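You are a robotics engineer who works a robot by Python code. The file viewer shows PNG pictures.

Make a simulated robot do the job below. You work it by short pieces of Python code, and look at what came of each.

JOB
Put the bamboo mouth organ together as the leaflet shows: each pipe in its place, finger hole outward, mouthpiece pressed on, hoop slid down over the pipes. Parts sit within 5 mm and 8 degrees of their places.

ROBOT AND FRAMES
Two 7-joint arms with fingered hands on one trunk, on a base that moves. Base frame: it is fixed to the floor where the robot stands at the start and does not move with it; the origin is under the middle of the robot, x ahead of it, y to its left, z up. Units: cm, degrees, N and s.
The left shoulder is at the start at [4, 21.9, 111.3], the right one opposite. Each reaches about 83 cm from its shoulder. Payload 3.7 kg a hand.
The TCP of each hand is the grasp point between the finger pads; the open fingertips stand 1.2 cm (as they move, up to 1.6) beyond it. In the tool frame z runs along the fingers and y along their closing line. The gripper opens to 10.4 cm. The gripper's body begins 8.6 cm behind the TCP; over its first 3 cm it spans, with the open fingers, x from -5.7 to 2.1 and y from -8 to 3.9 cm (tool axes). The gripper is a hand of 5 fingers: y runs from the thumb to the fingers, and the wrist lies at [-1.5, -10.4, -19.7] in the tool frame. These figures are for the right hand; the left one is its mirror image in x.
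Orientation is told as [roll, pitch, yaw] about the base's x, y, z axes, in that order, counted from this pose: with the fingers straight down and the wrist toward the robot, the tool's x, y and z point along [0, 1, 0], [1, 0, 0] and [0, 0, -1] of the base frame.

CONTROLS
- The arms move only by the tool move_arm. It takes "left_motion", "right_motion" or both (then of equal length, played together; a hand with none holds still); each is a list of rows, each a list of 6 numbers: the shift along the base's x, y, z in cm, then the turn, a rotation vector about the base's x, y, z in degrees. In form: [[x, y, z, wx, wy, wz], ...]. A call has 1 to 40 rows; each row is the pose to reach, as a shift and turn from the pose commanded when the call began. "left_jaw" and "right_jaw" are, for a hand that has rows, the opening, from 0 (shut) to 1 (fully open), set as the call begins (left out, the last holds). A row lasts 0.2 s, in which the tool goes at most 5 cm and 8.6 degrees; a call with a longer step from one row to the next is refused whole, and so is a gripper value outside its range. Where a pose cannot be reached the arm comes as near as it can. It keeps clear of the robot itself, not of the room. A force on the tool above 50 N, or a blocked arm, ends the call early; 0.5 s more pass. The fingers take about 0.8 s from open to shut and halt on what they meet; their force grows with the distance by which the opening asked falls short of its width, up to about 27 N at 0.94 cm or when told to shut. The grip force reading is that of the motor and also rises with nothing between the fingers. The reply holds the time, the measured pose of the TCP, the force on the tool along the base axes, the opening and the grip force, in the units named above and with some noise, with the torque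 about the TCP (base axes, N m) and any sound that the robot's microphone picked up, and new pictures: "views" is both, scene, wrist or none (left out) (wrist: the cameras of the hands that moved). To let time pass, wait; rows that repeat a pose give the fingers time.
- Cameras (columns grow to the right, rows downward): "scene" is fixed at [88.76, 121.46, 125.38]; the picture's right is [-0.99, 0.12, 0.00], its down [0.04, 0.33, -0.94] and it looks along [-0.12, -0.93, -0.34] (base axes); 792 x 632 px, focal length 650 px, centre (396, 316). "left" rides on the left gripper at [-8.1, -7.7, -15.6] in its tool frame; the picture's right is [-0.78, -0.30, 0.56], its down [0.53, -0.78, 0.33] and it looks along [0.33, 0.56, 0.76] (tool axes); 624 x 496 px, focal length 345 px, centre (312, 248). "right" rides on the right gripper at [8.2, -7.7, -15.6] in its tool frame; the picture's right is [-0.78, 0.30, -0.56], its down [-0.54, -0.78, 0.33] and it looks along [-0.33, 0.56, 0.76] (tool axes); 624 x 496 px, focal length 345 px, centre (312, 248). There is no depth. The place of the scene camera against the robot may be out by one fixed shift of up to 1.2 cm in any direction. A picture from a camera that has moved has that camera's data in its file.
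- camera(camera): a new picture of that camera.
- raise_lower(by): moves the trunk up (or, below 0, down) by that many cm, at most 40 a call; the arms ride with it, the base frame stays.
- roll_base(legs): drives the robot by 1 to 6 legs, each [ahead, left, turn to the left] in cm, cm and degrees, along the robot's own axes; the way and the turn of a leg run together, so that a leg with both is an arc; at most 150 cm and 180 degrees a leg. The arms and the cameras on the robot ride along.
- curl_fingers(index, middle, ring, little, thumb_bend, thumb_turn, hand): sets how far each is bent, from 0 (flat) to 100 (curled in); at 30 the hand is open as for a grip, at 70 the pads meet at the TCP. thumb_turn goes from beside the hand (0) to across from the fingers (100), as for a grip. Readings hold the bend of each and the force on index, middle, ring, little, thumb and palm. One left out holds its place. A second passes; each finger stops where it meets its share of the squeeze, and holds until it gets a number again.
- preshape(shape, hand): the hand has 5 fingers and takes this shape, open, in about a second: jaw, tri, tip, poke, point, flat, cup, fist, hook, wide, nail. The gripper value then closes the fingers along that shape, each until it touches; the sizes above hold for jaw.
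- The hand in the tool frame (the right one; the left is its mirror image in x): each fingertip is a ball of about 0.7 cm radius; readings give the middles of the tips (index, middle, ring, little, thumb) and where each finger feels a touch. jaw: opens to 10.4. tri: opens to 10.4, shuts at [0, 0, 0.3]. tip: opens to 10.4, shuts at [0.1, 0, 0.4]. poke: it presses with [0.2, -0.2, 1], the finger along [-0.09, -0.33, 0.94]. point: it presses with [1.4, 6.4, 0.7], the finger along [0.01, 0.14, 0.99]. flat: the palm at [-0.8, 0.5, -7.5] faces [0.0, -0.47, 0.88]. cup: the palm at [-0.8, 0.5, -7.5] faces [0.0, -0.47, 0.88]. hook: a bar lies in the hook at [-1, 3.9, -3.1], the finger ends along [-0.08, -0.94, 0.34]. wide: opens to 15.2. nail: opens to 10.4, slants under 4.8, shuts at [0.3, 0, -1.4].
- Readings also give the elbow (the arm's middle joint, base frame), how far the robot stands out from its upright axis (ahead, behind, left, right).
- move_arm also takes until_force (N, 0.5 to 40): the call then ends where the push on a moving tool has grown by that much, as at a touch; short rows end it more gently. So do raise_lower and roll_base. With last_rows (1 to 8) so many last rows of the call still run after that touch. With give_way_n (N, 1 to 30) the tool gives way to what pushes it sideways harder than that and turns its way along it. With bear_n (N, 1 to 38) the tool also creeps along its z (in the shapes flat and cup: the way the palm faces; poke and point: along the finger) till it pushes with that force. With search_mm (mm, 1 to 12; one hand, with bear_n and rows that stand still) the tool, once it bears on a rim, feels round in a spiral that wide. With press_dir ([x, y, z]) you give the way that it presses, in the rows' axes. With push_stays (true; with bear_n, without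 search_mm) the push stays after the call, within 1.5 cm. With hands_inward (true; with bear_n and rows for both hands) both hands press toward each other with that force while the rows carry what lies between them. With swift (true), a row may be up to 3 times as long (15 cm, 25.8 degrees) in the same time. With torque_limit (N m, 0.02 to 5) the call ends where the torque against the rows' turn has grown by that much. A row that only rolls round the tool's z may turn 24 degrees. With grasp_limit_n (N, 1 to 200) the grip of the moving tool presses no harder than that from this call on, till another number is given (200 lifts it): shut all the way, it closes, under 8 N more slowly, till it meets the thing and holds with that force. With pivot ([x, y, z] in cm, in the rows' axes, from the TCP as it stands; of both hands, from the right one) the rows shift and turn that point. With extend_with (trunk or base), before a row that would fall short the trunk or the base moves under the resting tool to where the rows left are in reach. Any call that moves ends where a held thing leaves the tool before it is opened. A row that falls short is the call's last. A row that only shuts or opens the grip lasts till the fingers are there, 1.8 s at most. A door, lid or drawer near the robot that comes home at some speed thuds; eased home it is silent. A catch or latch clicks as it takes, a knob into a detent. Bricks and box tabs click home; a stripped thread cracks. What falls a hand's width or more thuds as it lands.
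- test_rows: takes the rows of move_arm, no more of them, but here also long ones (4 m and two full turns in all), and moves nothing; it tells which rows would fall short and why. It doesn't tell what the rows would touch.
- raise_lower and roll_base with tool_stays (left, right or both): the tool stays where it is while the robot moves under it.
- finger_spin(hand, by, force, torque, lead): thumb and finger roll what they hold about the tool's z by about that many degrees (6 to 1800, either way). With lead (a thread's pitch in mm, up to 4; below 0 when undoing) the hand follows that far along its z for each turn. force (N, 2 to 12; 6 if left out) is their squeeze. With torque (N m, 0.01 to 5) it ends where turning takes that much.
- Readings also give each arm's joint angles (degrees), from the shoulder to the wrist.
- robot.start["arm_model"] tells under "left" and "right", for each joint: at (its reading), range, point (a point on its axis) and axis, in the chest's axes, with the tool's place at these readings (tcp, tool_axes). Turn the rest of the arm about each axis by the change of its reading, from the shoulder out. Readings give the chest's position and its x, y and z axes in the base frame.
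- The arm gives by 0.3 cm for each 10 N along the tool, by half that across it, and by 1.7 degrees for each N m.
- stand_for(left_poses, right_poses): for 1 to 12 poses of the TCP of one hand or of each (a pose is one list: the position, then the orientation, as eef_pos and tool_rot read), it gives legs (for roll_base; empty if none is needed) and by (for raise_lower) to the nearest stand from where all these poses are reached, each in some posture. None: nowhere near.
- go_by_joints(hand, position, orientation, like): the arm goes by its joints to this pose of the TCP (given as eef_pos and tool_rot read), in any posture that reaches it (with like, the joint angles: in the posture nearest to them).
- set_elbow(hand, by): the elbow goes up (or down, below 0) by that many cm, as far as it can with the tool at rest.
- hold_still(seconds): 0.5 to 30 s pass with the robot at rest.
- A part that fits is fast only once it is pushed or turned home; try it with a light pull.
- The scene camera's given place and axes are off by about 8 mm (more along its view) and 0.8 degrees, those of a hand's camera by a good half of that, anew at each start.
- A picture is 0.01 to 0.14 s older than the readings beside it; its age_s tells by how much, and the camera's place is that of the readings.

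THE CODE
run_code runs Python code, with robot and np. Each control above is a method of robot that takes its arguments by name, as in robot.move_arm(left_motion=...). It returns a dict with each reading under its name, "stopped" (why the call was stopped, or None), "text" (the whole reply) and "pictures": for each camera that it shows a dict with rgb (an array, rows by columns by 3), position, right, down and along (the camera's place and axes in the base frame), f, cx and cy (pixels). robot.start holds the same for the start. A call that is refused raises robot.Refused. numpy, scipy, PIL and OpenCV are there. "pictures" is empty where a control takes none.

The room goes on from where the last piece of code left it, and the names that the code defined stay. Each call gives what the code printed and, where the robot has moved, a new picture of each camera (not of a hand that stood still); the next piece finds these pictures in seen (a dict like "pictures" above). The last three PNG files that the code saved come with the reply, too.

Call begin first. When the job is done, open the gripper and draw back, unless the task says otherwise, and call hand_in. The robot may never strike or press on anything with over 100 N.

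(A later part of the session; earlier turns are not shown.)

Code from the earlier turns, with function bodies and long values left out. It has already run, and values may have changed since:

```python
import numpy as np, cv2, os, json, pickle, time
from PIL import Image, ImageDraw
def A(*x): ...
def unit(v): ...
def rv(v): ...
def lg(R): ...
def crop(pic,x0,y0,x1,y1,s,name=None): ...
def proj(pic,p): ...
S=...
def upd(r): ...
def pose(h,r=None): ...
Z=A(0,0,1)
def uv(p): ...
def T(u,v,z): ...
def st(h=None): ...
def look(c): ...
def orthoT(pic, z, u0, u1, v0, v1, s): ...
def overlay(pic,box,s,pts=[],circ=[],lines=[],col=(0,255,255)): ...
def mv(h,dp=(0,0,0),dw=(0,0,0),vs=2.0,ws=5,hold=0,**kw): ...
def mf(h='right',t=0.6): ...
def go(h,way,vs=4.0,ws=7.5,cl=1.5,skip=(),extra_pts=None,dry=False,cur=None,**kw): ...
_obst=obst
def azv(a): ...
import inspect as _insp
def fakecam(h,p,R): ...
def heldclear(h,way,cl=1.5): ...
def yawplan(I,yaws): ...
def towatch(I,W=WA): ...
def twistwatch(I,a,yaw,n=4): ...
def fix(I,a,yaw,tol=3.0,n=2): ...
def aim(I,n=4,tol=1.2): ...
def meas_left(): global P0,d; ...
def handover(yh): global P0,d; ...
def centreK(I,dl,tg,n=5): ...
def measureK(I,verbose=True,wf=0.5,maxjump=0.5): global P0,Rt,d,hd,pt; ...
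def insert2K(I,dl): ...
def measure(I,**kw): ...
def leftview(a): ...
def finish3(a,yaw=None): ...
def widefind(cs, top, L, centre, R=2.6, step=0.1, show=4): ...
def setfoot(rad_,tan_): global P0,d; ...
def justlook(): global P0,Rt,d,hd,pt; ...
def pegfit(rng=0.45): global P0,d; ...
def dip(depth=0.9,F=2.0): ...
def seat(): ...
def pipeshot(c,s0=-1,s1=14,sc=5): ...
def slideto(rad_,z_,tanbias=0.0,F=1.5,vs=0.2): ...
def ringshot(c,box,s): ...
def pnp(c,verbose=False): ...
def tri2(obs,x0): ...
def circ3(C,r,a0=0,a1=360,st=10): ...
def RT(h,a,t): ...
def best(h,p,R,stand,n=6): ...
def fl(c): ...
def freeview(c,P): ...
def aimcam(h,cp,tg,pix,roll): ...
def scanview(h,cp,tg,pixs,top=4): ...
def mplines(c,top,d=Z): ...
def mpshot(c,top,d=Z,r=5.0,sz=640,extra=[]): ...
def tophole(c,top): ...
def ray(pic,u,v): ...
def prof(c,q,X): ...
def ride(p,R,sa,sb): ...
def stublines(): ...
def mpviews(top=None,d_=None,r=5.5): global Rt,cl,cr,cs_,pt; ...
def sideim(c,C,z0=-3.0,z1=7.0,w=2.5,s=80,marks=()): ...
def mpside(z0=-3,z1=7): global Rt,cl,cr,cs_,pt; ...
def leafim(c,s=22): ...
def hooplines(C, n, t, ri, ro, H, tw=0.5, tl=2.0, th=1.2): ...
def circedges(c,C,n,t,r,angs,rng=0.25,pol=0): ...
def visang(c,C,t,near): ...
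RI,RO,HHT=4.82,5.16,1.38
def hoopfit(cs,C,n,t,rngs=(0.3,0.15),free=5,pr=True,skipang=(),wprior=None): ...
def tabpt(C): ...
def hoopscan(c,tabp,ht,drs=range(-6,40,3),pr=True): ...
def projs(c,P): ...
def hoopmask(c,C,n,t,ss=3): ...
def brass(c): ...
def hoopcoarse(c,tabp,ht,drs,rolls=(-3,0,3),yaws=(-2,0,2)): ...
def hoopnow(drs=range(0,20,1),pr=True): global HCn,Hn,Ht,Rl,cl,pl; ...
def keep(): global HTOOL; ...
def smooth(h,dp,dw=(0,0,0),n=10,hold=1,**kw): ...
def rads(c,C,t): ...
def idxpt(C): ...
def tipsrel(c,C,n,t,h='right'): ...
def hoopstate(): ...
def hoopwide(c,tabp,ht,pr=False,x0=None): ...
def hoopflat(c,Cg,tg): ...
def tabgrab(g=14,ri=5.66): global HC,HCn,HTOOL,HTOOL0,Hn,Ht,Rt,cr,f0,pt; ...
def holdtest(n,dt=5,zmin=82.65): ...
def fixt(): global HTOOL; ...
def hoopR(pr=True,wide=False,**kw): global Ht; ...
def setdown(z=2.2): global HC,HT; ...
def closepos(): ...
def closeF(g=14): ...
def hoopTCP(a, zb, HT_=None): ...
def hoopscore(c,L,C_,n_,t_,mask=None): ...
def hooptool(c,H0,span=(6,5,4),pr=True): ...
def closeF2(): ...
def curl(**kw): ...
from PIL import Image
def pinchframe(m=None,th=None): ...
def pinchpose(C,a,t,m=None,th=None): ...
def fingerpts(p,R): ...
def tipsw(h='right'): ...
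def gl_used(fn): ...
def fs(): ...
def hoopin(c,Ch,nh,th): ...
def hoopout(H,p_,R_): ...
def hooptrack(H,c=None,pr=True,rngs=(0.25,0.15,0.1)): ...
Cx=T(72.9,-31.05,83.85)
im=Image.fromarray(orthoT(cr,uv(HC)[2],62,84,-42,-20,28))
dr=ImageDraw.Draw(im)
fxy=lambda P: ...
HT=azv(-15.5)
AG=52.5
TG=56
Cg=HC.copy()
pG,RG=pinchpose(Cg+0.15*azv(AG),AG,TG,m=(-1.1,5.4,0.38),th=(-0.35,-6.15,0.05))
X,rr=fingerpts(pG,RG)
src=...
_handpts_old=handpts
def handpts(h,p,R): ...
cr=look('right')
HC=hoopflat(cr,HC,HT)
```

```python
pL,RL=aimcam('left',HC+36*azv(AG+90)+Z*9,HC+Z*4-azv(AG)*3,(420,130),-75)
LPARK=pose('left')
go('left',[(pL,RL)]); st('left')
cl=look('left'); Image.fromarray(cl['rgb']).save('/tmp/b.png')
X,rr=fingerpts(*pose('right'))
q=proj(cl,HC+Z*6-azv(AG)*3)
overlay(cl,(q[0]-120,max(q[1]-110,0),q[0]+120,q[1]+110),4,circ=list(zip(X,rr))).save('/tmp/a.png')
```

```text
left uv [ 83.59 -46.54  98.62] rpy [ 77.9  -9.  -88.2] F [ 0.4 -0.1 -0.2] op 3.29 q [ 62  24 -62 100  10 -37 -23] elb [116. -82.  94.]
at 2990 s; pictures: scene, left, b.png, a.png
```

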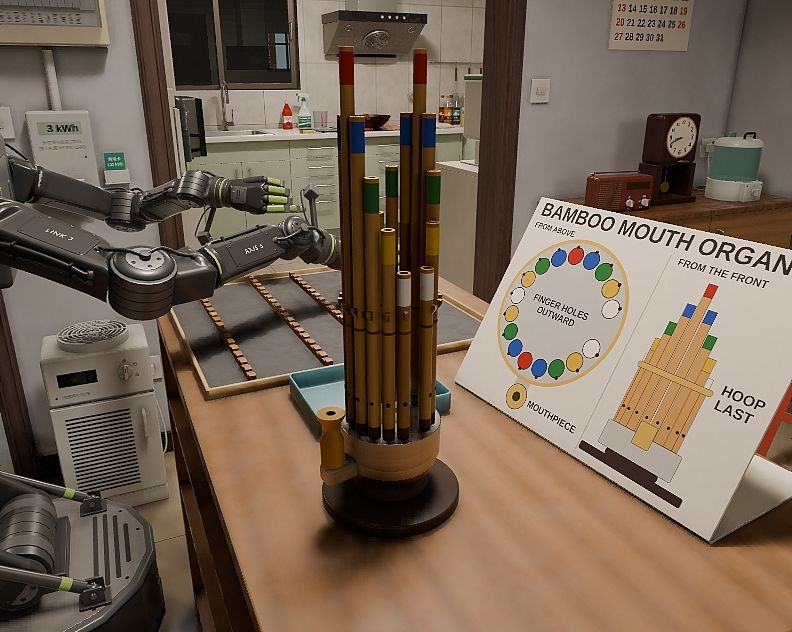

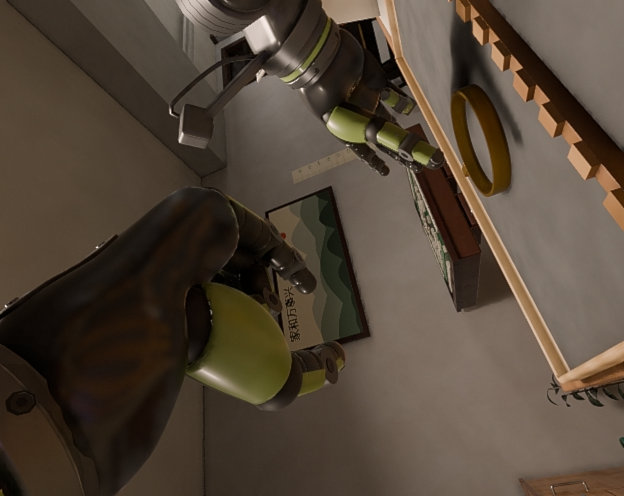

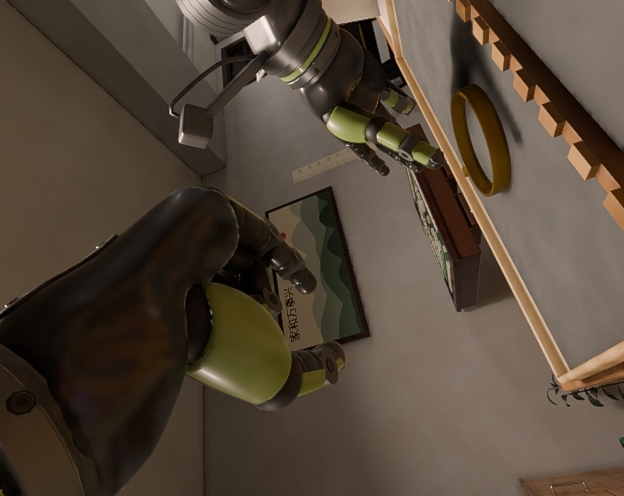

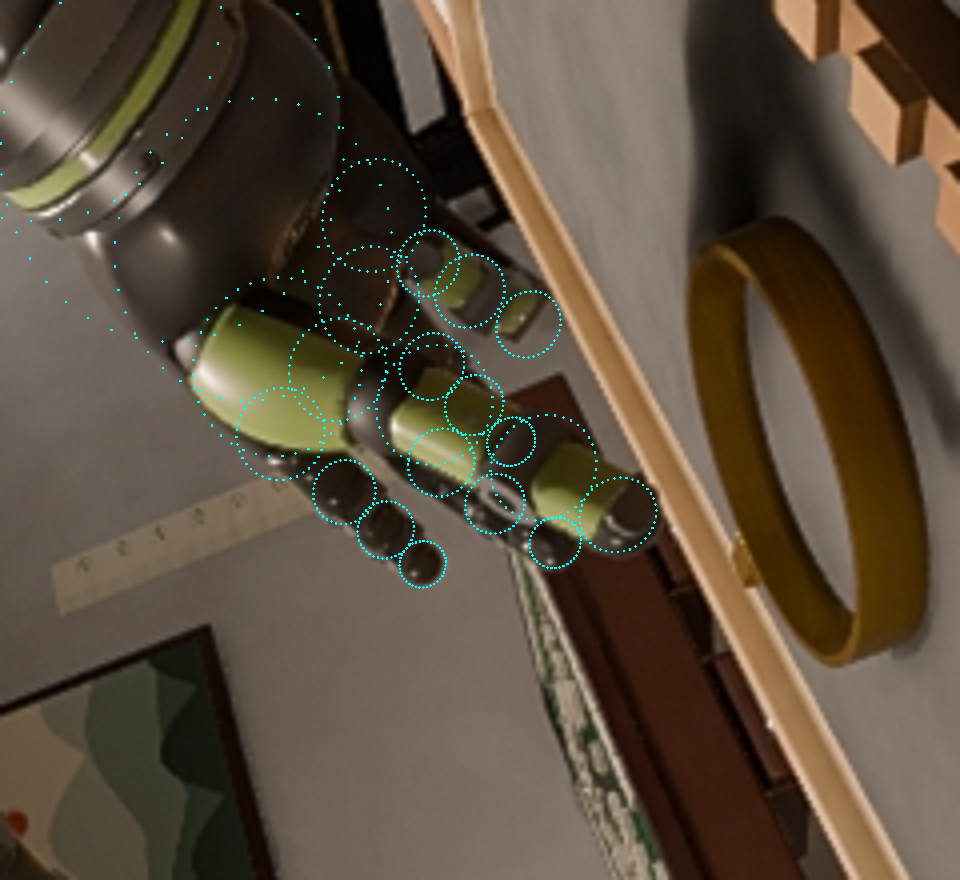

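```python
Cg=HC.copy(); Cg[2]=82.6+0.9
pG,RG=pinchpose(Cg+0.15*azv(AG),AG,TG,m=(-1.1,5.4,0.38),th=(-0.35,-6.15,0.05))
p,Ra=pose('right'); mv('right',pG+Z*0.9-p,lg(RG@Ra.T),vs=1.0,until_force=2.5); print(mf('right',0.5),S['last']['right_finger forces'])
for k in range(6):
    p,Ra=pose('right')
    if p[2]<pG[2]+0.05: break
    r=mv('right',-Z*min(0.2,p[2]-pG[2]),vs=0.2,hold=2); print(uv(pose('right')[0]),r.get('right_mean force'),r['right_finger forces'],r.get('right_touch'))
    if max(r['right_finger forces'])>0.5: break
print([uv(x) for x in tipsw()])
cl=look('left'); cr=look('right'); HC2=hoopflat(cr,HC,HT); print(tipsrel(cr,HC2,Z,azv(AG)))
q=proj(cl,HC+Z*3-azv(AG)*3)
crop(cl,int(q[0]-100),int(max(q[1]-110,0)),int(q[0]+100),int(q[1]+110),4).rotate(-75,expand=False).save('/tmp/a.png')
```

```text
[-0.11  0.19  0.04] [0.1, 0.1, 0.0, 0.1, 0.0, 0.0]
[ 72.44 -31.36  85.03] [-0.08, -0.03, -0.13] [0.1, 0.0, 0.1, 0.2, 0.1, 0.1] None
[ 72.33 -31.35  84.84] [0.08, 0.11, 0.01] [0.0, 0.0, 0.1, 0.3, 0.0, 0.0] None
[ 72.16 -31.4   84.69] [0.42, -0.15, -0.11] [0.0, 0.0, 0.0, 0.0, 0.0, 0.0] None
[ 72.37 -31.39  84.36] [0.0, -0.17, -0.14] [0.1, 0.0, 0.0, 0.0, 0.1, 0.0] None
[ 72.35 -31.36  84.31] [0.05, -0.53, -0.07] [0.1, 0.1, 0.0, 0.0, 0.0, 0.1] None
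[ 72.25 -31.41  84.29] [0.24, 0.11, 0.69] [0.0, 0.0, 0.0, 0.8, 0.0, 0.1] [None, None, None, [-4.88, 1.17, -4.2], None]
[array([ 65.49, -24.71,  87.29]), array([ 67.03, -27.  ,  83.62]), array([ 66.76, -22.49,  83.55]), array([ 77.41, -25.97,  85.01]), array([ 77.72, -35.21,  83.84])]
hoop [ 72.68 -31.25  83.91] tilt uv [0. 0.] inl 75/101
[[-0.91, -9.62, 3.35], [-0.02, -7.0, -0.32], [-0.01, 6.48, -0.11]]
at 2999 s; pictures: scene, right, a.png
```

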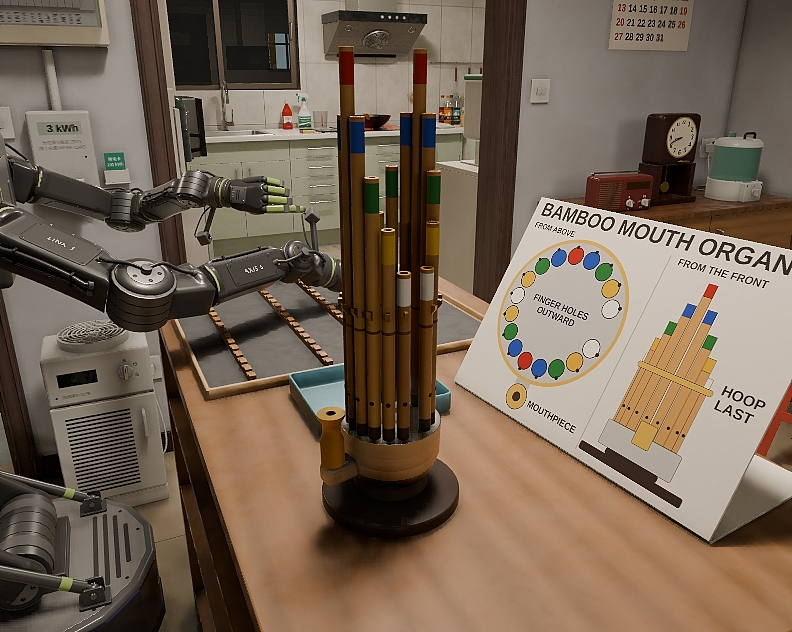

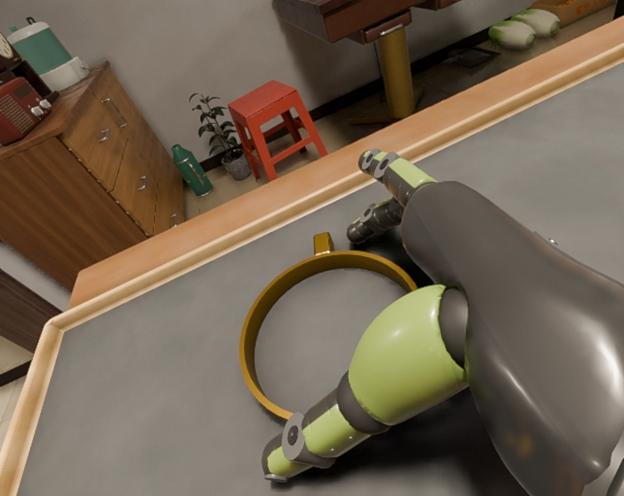

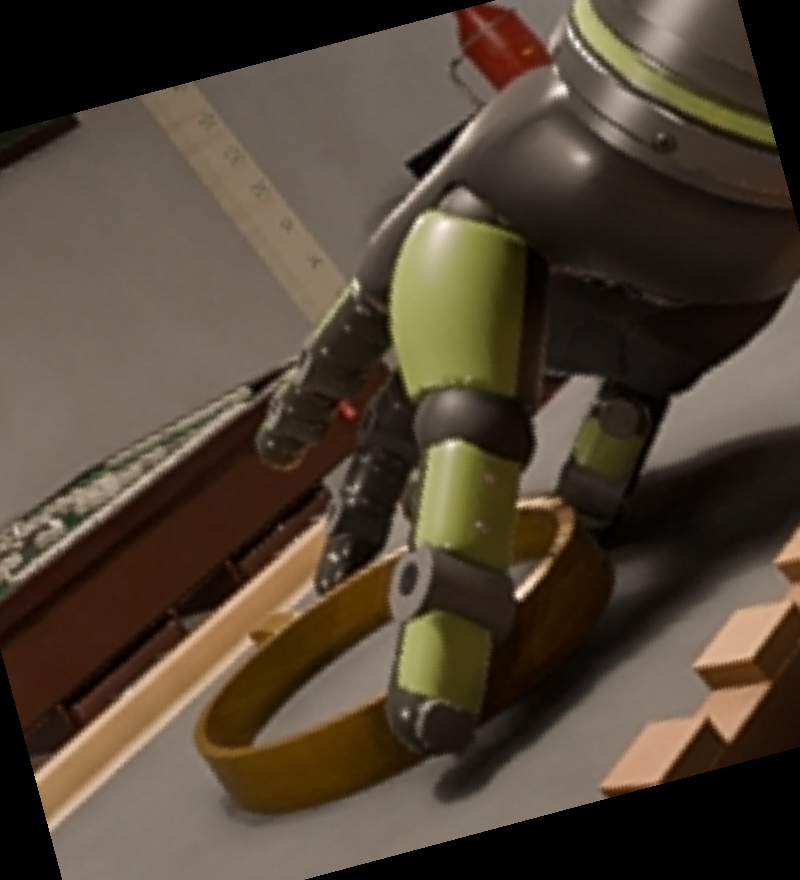

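```python
p,Ra=pose('right'); piv=tipsw()[1]; lat=azv(AG+90)   # lat points to the thumb side
w=np.cross(Z,lat)*1.2+np.cross(Z,azv(AG))*1.8      # thumb side down, front down (= rear up)
dp=rv(w)@(p-piv)+piv-p+lat*0.12
r=mv('right',dp,w,hold=2); print(r.get('right_mean force'),r['right_finger forces']); print([uv(x) for x in tipsw()])
r=upd(robot.curl_fingers(hand='right',middle=29,thumb_bend=26)); fs(); mf('right',1.0); fs(); print([uv(x) for x in tipsw()],S['last']['right_finger forces'])
cl=look('left'); cr=look('right'); HC2=hoopflat(cr,HC,HT); print(tipsrel(cr,HC2,Z,azv(AG)))
def upright(c,P,w=100,s=4):
    q=proj(c,P); q2=proj(c,P+Z); ang=np.degrees(np.arctan2(q2[0]-q[0],-(q2[1]-q[1])))
    M=cv2.getRotationMatrix2D((float(q[0]-.5),float(q[1]-.5)),float(ang),s); M[:,2]+=A(w*s,w*s)-A(q[0]-.5,q[1]-.5)
    im=cv2.warpAffine(c['rgb'],M,(int(2*w*s),int(2*w*s)),flags=cv2.INTER_CUBIC); im=(255*(im/255.)**0.75).astype(np.uint8)
    f=lambda P_:tuple(M@np.r_[proj(c,P_)-0.5,1]+0.5)
    return Image.fromarray(im),f
upright(cl,HC+Z*2-azv(AG)*1,95,4)[0].save('/tmp/a.png')
```

```text
[0.29, 0.54, 0.21] [0.0, 0.0, 0.1, 0.2, 0.0, 0.1]
[array([ 65.57, -24.93,  87.26]), array([ 67.1 , -27.1 ,  83.52]), array([ 66.82, -22.59,  83.58]), array([ 77.69, -26.04,  84.92]), array([ 77.83, -35.28,  83.45])]
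   tips [-1.13, 6.29, 0.32] [0.05, -6.27, 0.01] bend 28.0 24.0 98.0 ff 0.1 0.1 touch [[-4.88, 1.17, -4.2]] F [0.09, 0.0, 0.47]
   tips [-1.13, 6.29, 0.32] [0.05, -6.27, 0.01] bend 28.0 23.0 98.0 ff 0.0 0.0 touch [[-4.88, 1.17, -4.2]] F [0.01, -0.16, 0.37]
[array([ 65.58, -24.92,  87.27]), array([ 67.47, -27.4 ,  83.47]), array([ 66.82, -22.58,  83.59]), array([ 77.69, -26.03,  84.93]), array([ 77.34, -35.26,  83.56])] [0.0, 0.0, 0.1, 0.2, 0.0, 0.1]
hoop [ 72.68 -31.24  83.82] tilt uv [0. 0.] inl 72/94
[[-0.8, -9.38, 3.45], [0.01, -6.38, -0.35], [0.27, 6.24, -0.29]]
at 3002 s; pictures: scene, right, a.png
```

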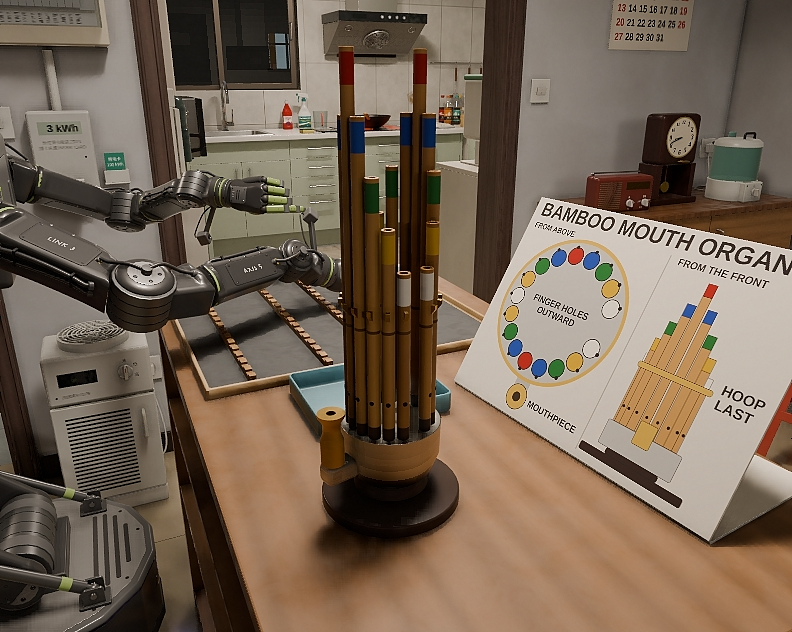

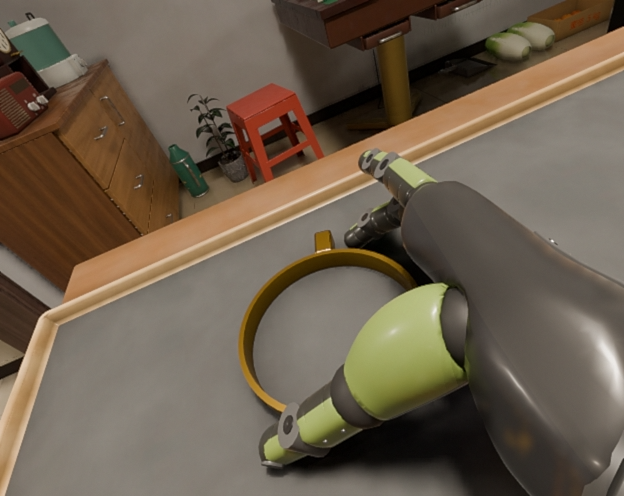

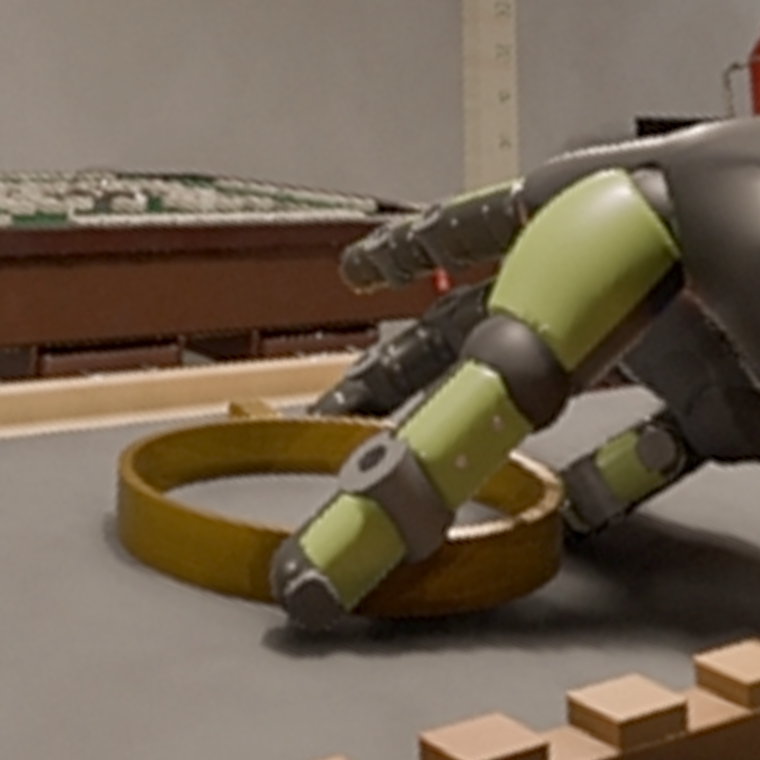

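```python
r=upd(robot.curl_fingers(hand='right',middle=45,thumb_bend=50)); fs()
for k in range(4): mf('right',1.0); fs()
print(S['last']['right_finger forces'],[uv(x) for x in tipsw()])
cl=look('left'); cr=look('right'); Ch,nh,th=hoopfit([cr],HC2,Z,HT,rngs=(0.4,0.2,0.1)); print(tipsrel(cr,Ch,nh,unit(azv(AG)-nh*(nh@azv(AG)))))
upright(cl,HC+Z*2-azv(AG)*1,95,4)[0].save('/tmp/a.png')
overlay(cr,(200,180,460,490),3,circ=[(tipsw()[1],0.7),(tipsw()[4],0.7)],lines=hooplines(Ch,nh,th,RI,RO,HHT)).save('/tmp/b.png')
```

```text
tips [-1.07, 5.55, 0.44] [0.26, -6.05, 0.01] bend 33.0 10.0 100.0 ff 1.7 1.6 touch [[-1.08, 4.95, 0.36], [0.09, -5.32, -0.65]] F [-0.04, 0.13, 0.26]
   tips [-1.07, 5.55, 0.44] [-0.11, -6.03, -0.03] bend 33.0 9.0 100.0 ff 1.8 2.1 touch [[-1.04, 4.98, 0.3], [-0.06, -5.33, -0.74]] F [0.56, -0.13, 0.25]
   tips [-1.07, 5.55, 0.44] [-0.11, -6.03, -0.03] bend 33.0 9.0 100.0 ff 1.8 2.1 touch [[-1.14, 5.01, 0.34], [-0.12, -5.25, -0.74]] F [0.19, -0.09, 0.2]
   tips [-1.07, 5.55, 0.44] [-0.11, -6.03, -0.03] bend 33.0 9.0 100.0 ff 1.8 2.0 touch [[-1.13, 4.95, 0.35], [-0.06, -5.34, -0.77]] F [-0.07, -0.12, 0.24]
   tips [-1.07, 5.55, 0.44] [-0.11, -6.03, -0.03] bend 33.0 9.0 100.0 ff 1.7 2.0 touch [[-1.15, 5.0, 0.28], [-0.08, -5.27, -0.71]] F [0.23, -0.32, 0.04]
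[0.1, 1.7, 0.0, 0.4, 2.0, 0.0] [array([ 65.58, -24.93,  87.29]), array([ 67.98, -27.95,  83.4 ]), array([ 66.82, -22.59,  83.61]), array([ 77.69, -26.04,  84.93]), array([ 77.21, -35.02,  83.46])]
hoop [ 72.87 -31.27  83.84] tilt uv [0.6 0.7] inl 82/100
[[-0.65, -9.55, 3.45], [0.23, -5.81, -0.46], [0.24, 5.82, -0.4]]
at 3007 s; pictures: scene, a.png, b.png
```

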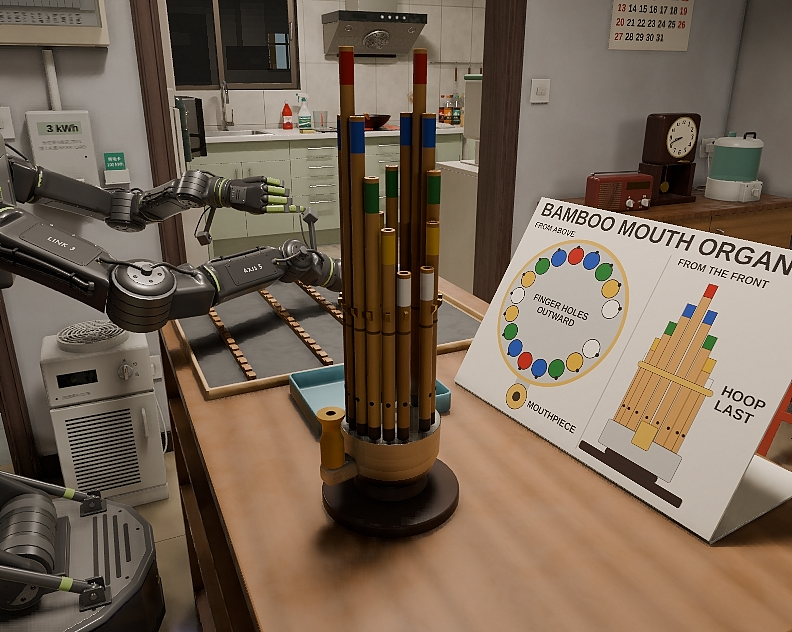

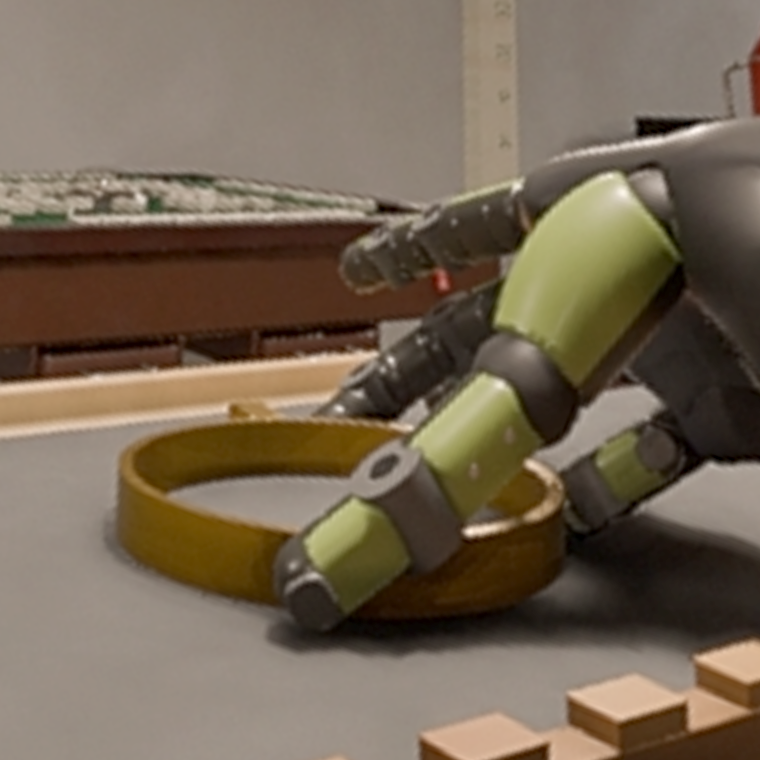

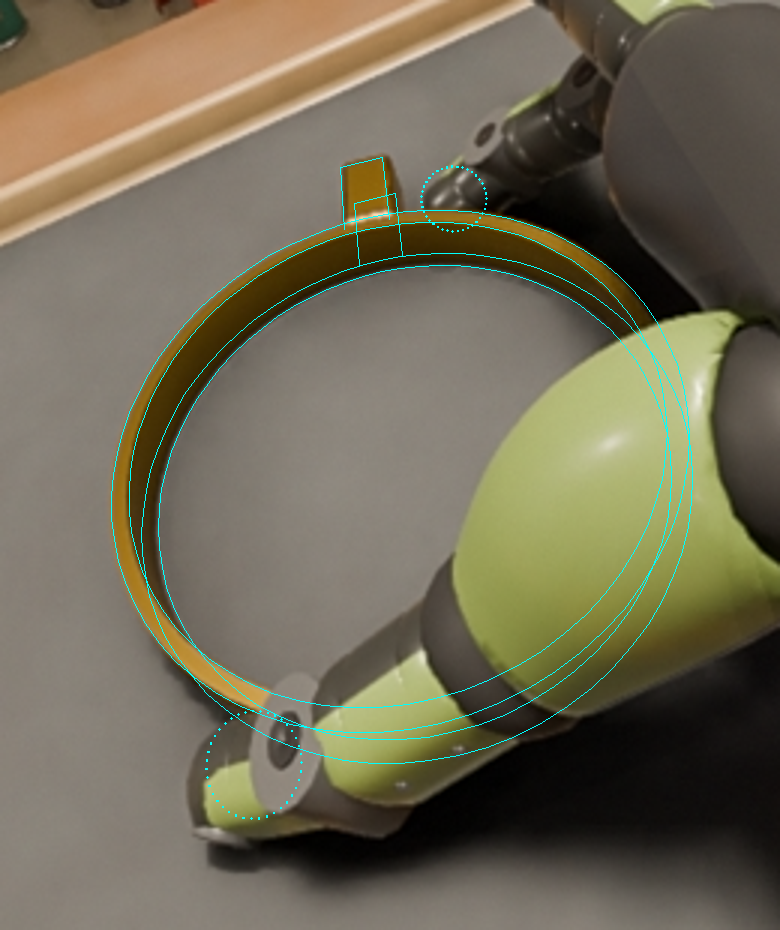

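```python
r=upd(robot.curl_fingers(hand='right',middle=45,thumb_bend=50)); fs()
for k in range(3): mf('right',1.0); fs()
print(S['last']['right_finger forces'],[uv(x) for x in tipsw()])
cl=look('left'); cr=look('right'); Ch,nh,th=hoopfit([cr],Ch,nh,th,rngs=(0.4,0.2,0.1)); print(tipsrel(cr,Ch,nh,unit(azv(AG)-nh*(nh@azv(AG)))))
upright(cl,HC+Z*2-azv(AG)*1,95,4)[0].save('/tmp/a.png')
```

```text
tips [-1.09, 5.18, 0.51] [-0.32, -6.5, -0.11] bend 35.0 23.0 100.0 ff 1.2 2.3 touch [[-1.16, 4.74, 0.39], [-0.76, -6.31, -0.51]] F [-0.06, 0.02, 0.73]
   tips [-1.09, 5.12, 0.51] [-0.52, -6.7, -0.17] bend 36.0 24.0 100.0 ff 1.6 4.5 touch [[-1.03, 4.53, 0.37], [-1.05, -6.77, -0.19]] F [-0.32, -0.45, 1.82]
   tips [-1.1, 4.97, 0.49] [-0.36, -6.82, -0.23] bend 37.0 22.0 99.0 ff 2.0 1.3 touch [[-1.25, 4.64, 0.72], [-0.38, -5.73, -1.1]] F [-0.08, 0.36, 1.43]
   tips [-1.1, 4.97, 0.49] [-0.37, -6.79, -0.2] bend 37.0 20.0 100.0 ff 1.9 1.8 touch [[-1.18, 4.5, 0.66], [-0.45, -6.0, -0.84]] F [-0.28, -0.13, 1.11]
[0.1, 1.9, 0.1, 0.1, 1.8, 0.1] [array([ 65.83, -24.97,  87.52]), array([ 68.67, -28.35,  83.52]), array([ 67.1 , -22.62,  83.86]), array([ 77.94, -26.14,  85.19]), array([ 78.19, -35.33,  83.49])]
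hoop [ 73.13 -31.61  83.9 ] tilt uv [-0.7 -1.1] inl 43/64
[[-0.93, -9.79, 3.48], [0.11, -5.48, -0.5], [-0.14, 6.32, -0.52]]
at 3011 s; pictures: scene, right, a.png
```

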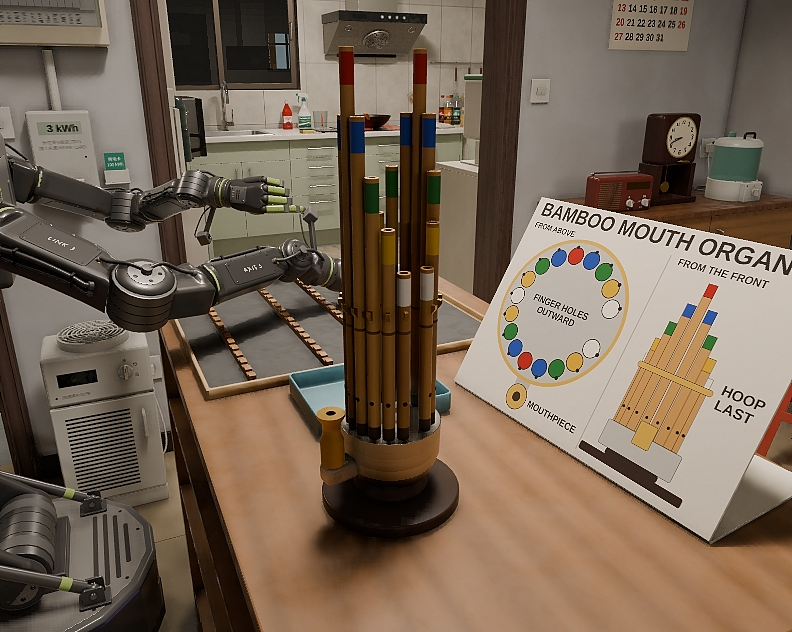

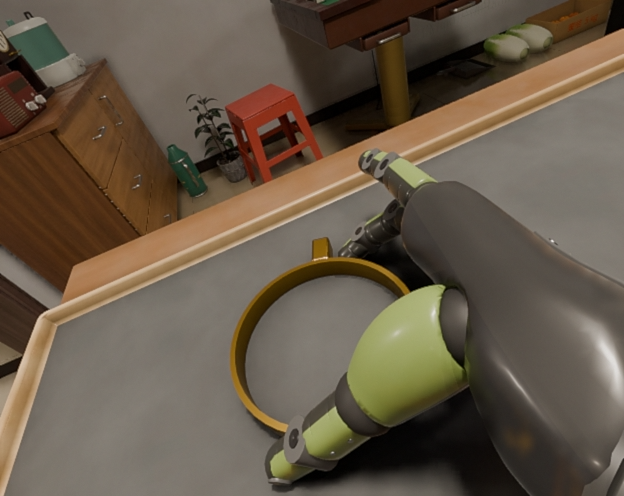

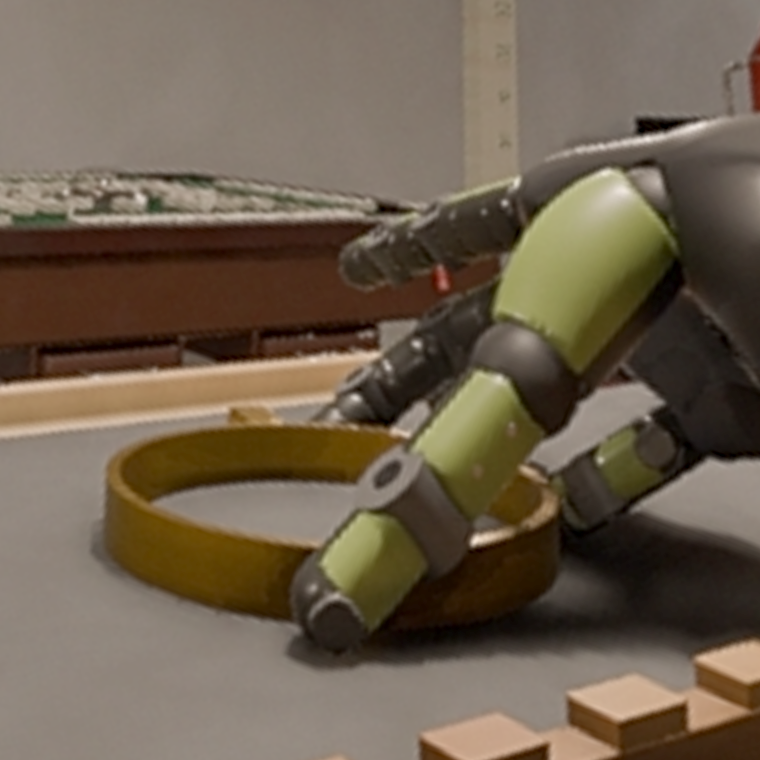

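```python
Cf=hoopflat(cr,Ch+azv(AG+90)*0.3,HT); print(tipsrel(cr,Cf,Z,azv(AG)))
smooth('right',Z*0.8,n=5); print(mf('right',1.0)); fs()
cr=look('right'); Ch,nh,th=hoopfit([cr],Cf+Z*0.7,Z,HT,rngs=(0.4,0.2,0.1)); print(tipsrel(cr,Ch,nh,unit(azv(AG)-nh*(nh@azv(AG)))))
for k in range(3): mf('right',2.0); fs()
cl=look('left'); cr=look('right'); Ch,nh,th=hoopfit([cr],Ch,nh,th,rngs=(0.3,0.15,0.1)); print(tipsrel(cr,Ch,nh,unit(azv(AG)-nh*(nh@azv(AG)))))
upright(cl,HC+Z*2-azv(AG)*1,95,4)[0].save('/tmp/a.png')
overlay(cr,(200,180,460,490),3,circ=[(tipsw()[1],0.7),(tipsw()[4],0.7)],lines=hooplines(Ch,nh,th,RI,RO,HHT)).save('/tmp/b.png')
```

```text
hoop [ 73.28 -31.91  83.9 ] tilt uv [0. 0.] inl 74/101
[[-0.99, -10.09, 3.51], [-0.04, -5.79, -0.49], [-0.29, 6.01, -0.54]]
[-0.29  0.34 -0.15]
   tips [-1.23, 4.6, 0.51] [-0.32, -6.85, -0.16] bend 40.0 20.0 99.0 ff 1.0 0.8 touch [[-1.19, 3.95, 0.5], [-0.55, -6.19, -0.15]] F [-0.29, 0.34, -0.15]
hoop [ 73.61 -31.92  84.32] tilt uv [-1.3 -2.9] inl 62/94
[[-0.96, -10.59, 3.62], [0.14, -5.87, -0.43], [-0.02, 5.63, -0.17]]
   tips [-1.23, 4.6, 0.51] [-0.32, -6.85, -0.16] bend 40.0 19.0 99.0 ff 0.9 0.8 touch [[-1.2, 4.04, 0.41], [-0.53, -6.19, -0.16]] F [-0.3, 0.09, -0.01]
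   tips [-1.23, 4.6, 0.51] [-0.32, -6.85, -0.16] bend 40.0 19.0 99.0 ff 1.0 0.8 touch [[-1.18, 4.0, 0.51], [-0.53, -6.21, -0.09]] F [-0.08, 0.0, -0.01]
   tips [-1.23, 4.6, 0.51] [-0.32, -6.85, -0.16] bend 40.0 18.0 100.0 ff 0.9 0.8 touch [[-1.26, 3.93, 0.51], [-0.53, -6.24, -0.08]] F [-0.14, 0.16, -0.15]
hoop [ 73.83 -31.75  84.39] tilt uv [-0.4  1. ] inl 63/93
[[-0.46, -10.55, 3.9], [0.38, -5.96, -0.34], [0.23, 5.55, -0.41]]
at 3019 s; pictures: scene, right, a.png, b.png
```

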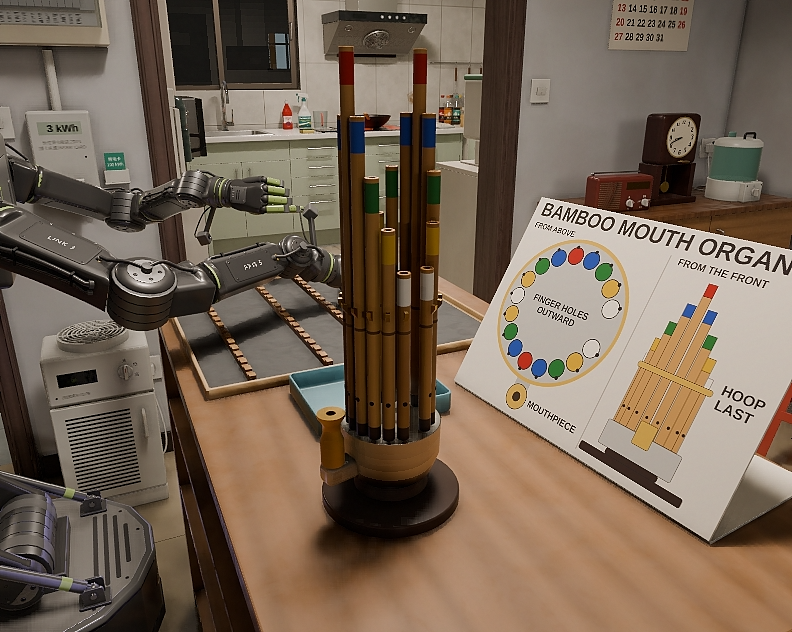

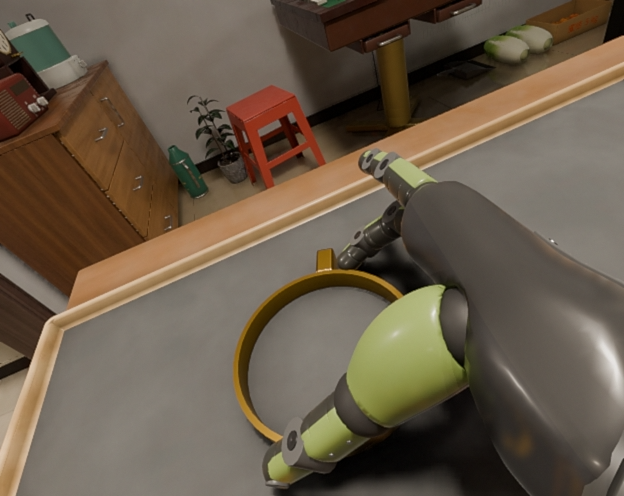

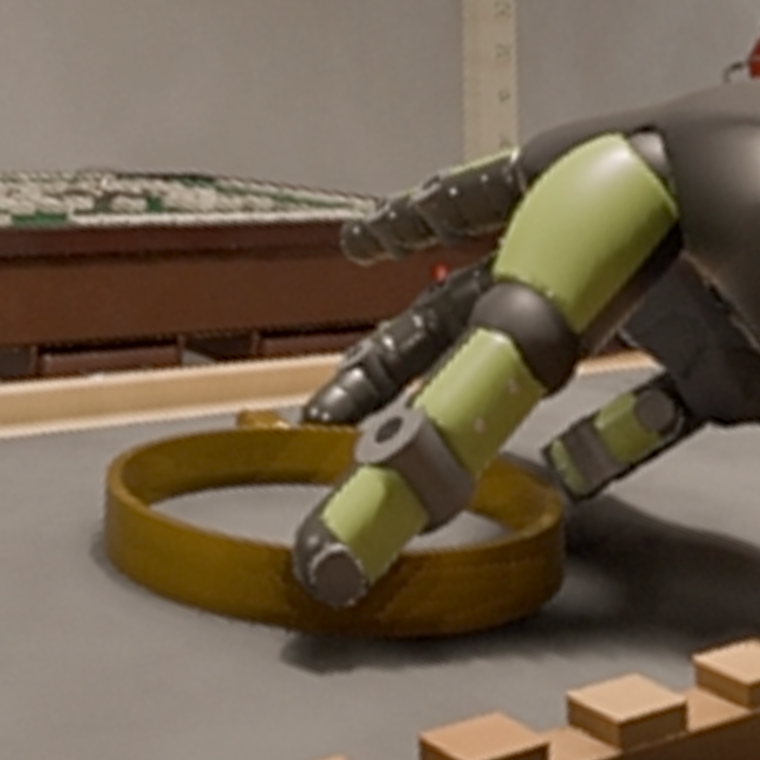

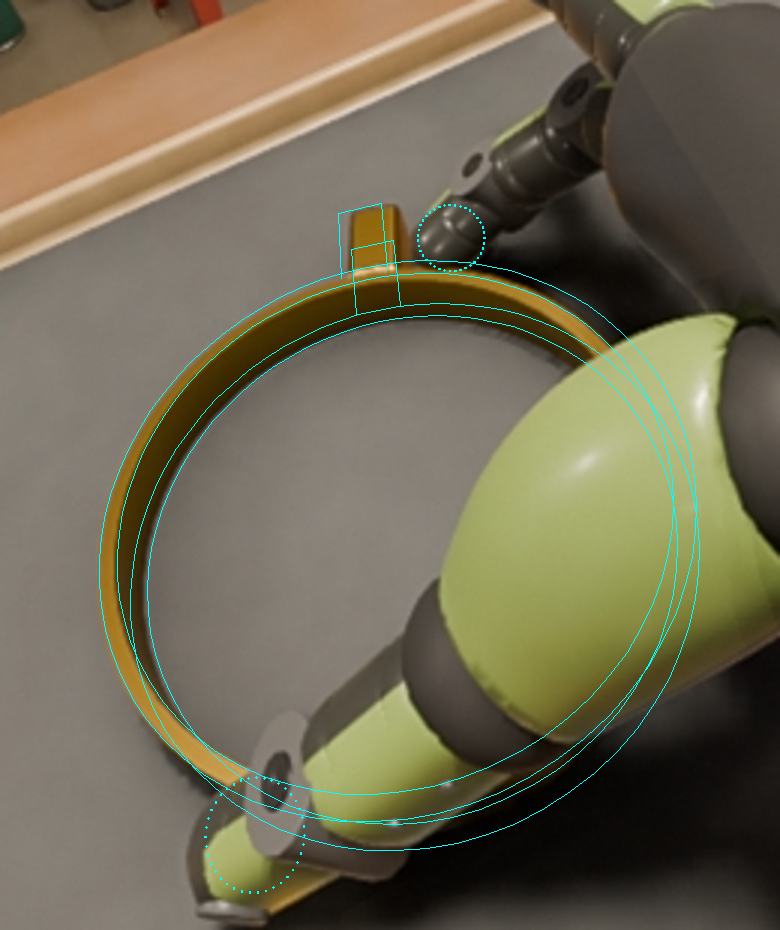

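```python
r=upd(robot.curl_fingers(hand='right',middle=26,thumb_bend=20)); mf('right',1.5); fs()
cr=look('right'); HC=hoopflat(cr,T(73.75,-32.0,83.85),azv(-17.5)); HT=azv(-17.5)
AG=50.5; TG=54
def gpose(C,a,t,hm=0.92,ht=0.98,off=0.2,m=(-1.1,5.85,0.38),th=(-0.1,-5.85,0.15)):
    Cg=C.copy(); Cg[2]=82.6+(hm+ht)/2; p,R=pinchpose(Cg+off*azv(a),a,t,m=m,th=th)
    Q=rv(np.cross(Z,azv(a+90))*np.degrees((hm-ht)/11.7)); return Cg+Q@(p-Cg),Q@R
pG,RG=gpose(HC,AG,TG); p,Ra=pose('right'); print(uv(pG),uv(p),lg(RG@Ra.T), 'little',uv(pG+RG@A(-4.88,1.17,-4.2)))
mv('right',Z*1.5,hold=1)
p,Ra=pose('right'); mv('right',pG+Z*1.8-p,lg(RG@Ra.T),vs=0.7,hold=2)
cr=look('right'); HC=hoopflat(cr,HC,HT); print(tipsrel(cr,HC,Z,azv(AG)))
overlay(cr,(200,180,460,490),3,circ=[(tipsw()[1],0.7),(tipsw()[4],0.7)],lines=hooplines(HC,Z,HT,RI,RO,HHT)).save('/tmp/b.png')
```

```text
tips [-1.02, 6.53, 0.3] [0.12, -6.76, -0.09] bend 26.0 20.0 98.0 ff 0.0 0.1 touch [[-1.26, 3.93, 0.51], [-0.53, -6.24, -0.08]] F [-0.11, 0.2, 0.15]
hoop [ 72.94 -31.81  83.87] tilt uv [0. 0.] inl 75/100
[ 72.76 -32.11  84.19] [ 72.4  -31.45  84.93] [-0.05 -0.81 -0.76] little [ 75.57 -26.36  82.8 ]
hoop [ 72.96 -31.83  83.8 ] tilt uv [0. 0.] inl 65/90
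[[-0.58, -9.36, 5.24], [0.21, -6.52, 1.59], [0.14, 6.82, 1.79]]
at 3024 s; pictures: scene, right, b.png
```

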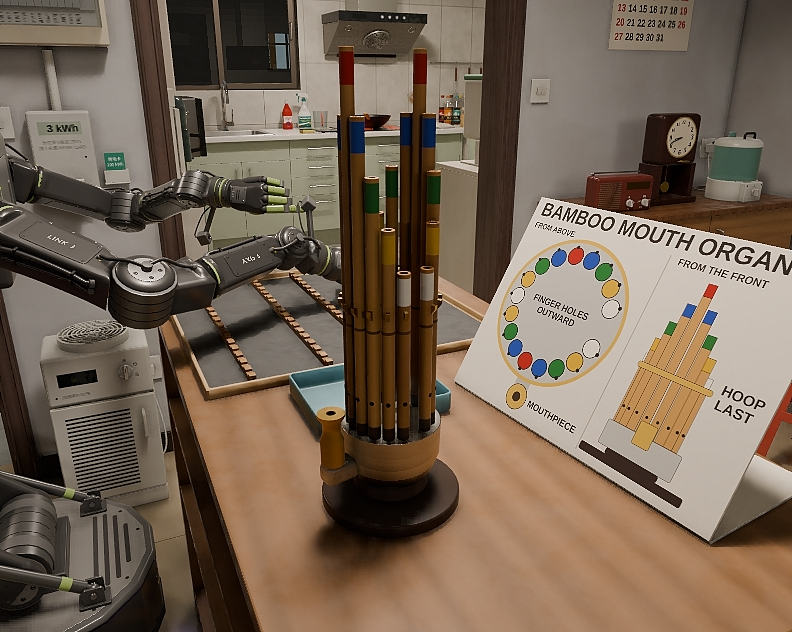

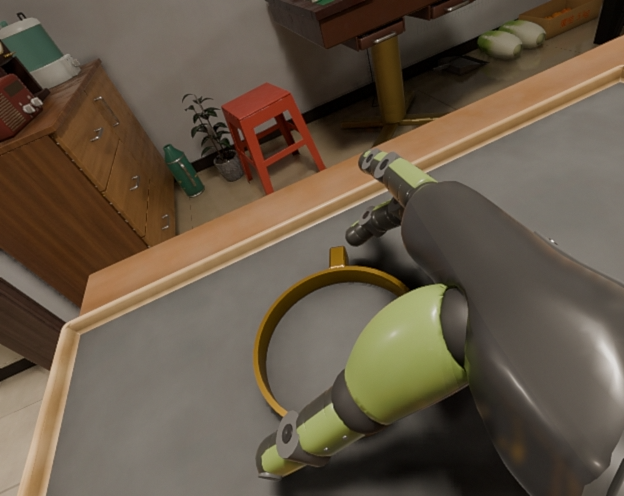

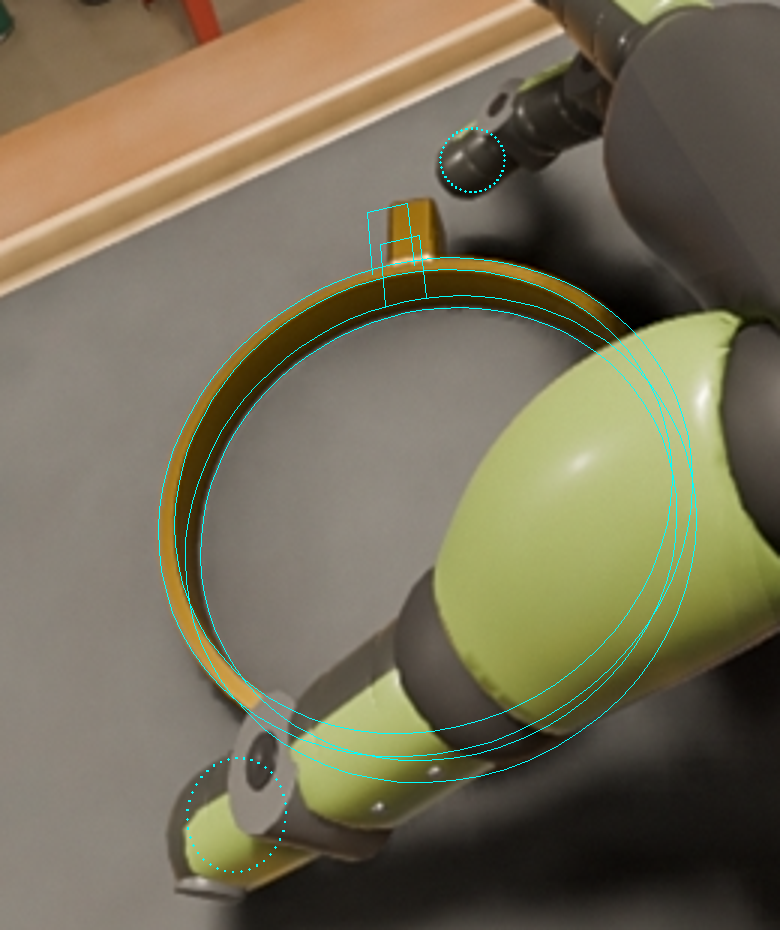

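```python
HT=azv(-21.5); AG=46.5
pG,RG=gpose(HC,AG,TG,hm=0.88,ht=0.95,off=0.2,m=(-1.1,6.2,0.36),th=(-0.1,-5.5,0.2))
p,Ra=pose('right'); mv('right',pG+Z*1.8-p,lg(RG@Ra.T),vs=0.7,hold=1)
p,Ra=pose('right'); mv('right',pG+Z*0.4-p,lg(RG@Ra.T),vs=0.5,hold=2,until_force=2)
for k in range(4):
    p,Ra=pose('right')
    if p[2]<pG[2]+0.04: break
    d_=pG-p; d_[2]=max(d_[2],-0.2)
    r=mv('right',d_,vs=0.3,hold=2); print(uv(pose('right')[0]),r.get('right_mean force'),r['right_finger forces'],r.get('right_touch'))
    if max(r['right_finger forces'])>0.5: break
r=upd(robot.curl_fingers(hand='right',middle=28)); mf('right',0.8); fs(); print([uv(x) for x in tipsw()],S['last']['right_finger forces'])
cl=look('left'); cr=look('right'); HC2=hoopflat(cr,HC,HT); print(tipsrel(cr,HC2,Z,azv(AG)))
upright(cl,HC+Z*2-azv(AG)*1,95,4)[0].save('/tmp/a.png')
```

```text
[ 72.95 -32.38  84.34] [0.03, 0.18, 0.11] [0.0, 0.0, 0.1, 0.1, 0.1, 0.0] None
[ 73.09 -32.5   84.06] [-0.27, 0.09, 1.25] [0.0, 0.0, 0.0, 1.5, 0.0, 0.0] [None, None, None, [-4.9, 1.15, -4.2], None]
   tips [-1.13, 6.32, 0.36] [0.12, -6.76, -0.09] bend 28.0 19.0 98.0 ff 0.1 0.1 touch [[-4.88, 1.06, -4.19]] F [-0.21, 0.08, 1.65]
[array([ 66.82, -25.35,  87.12]), array([ 68.53, -27.98,  83.33]), array([ 68.31, -23.12,  83.46]), array([ 79.02, -27.61,  85.05]), array([ 78.19, -36.9 ,  83.69])] [0.1, 0.1, 0.0, 0.6, 0.1, 0.0]
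hoop [ 73.01 -32.01  83.88] tilt uv [0. 0.] inl 73/96
[[-0.7, -9.02, 3.16], [0.02, -5.97, -0.63], [-0.14, 7.18, -0.26]]
at 3029 s; pictures: scene, right, a.png
```

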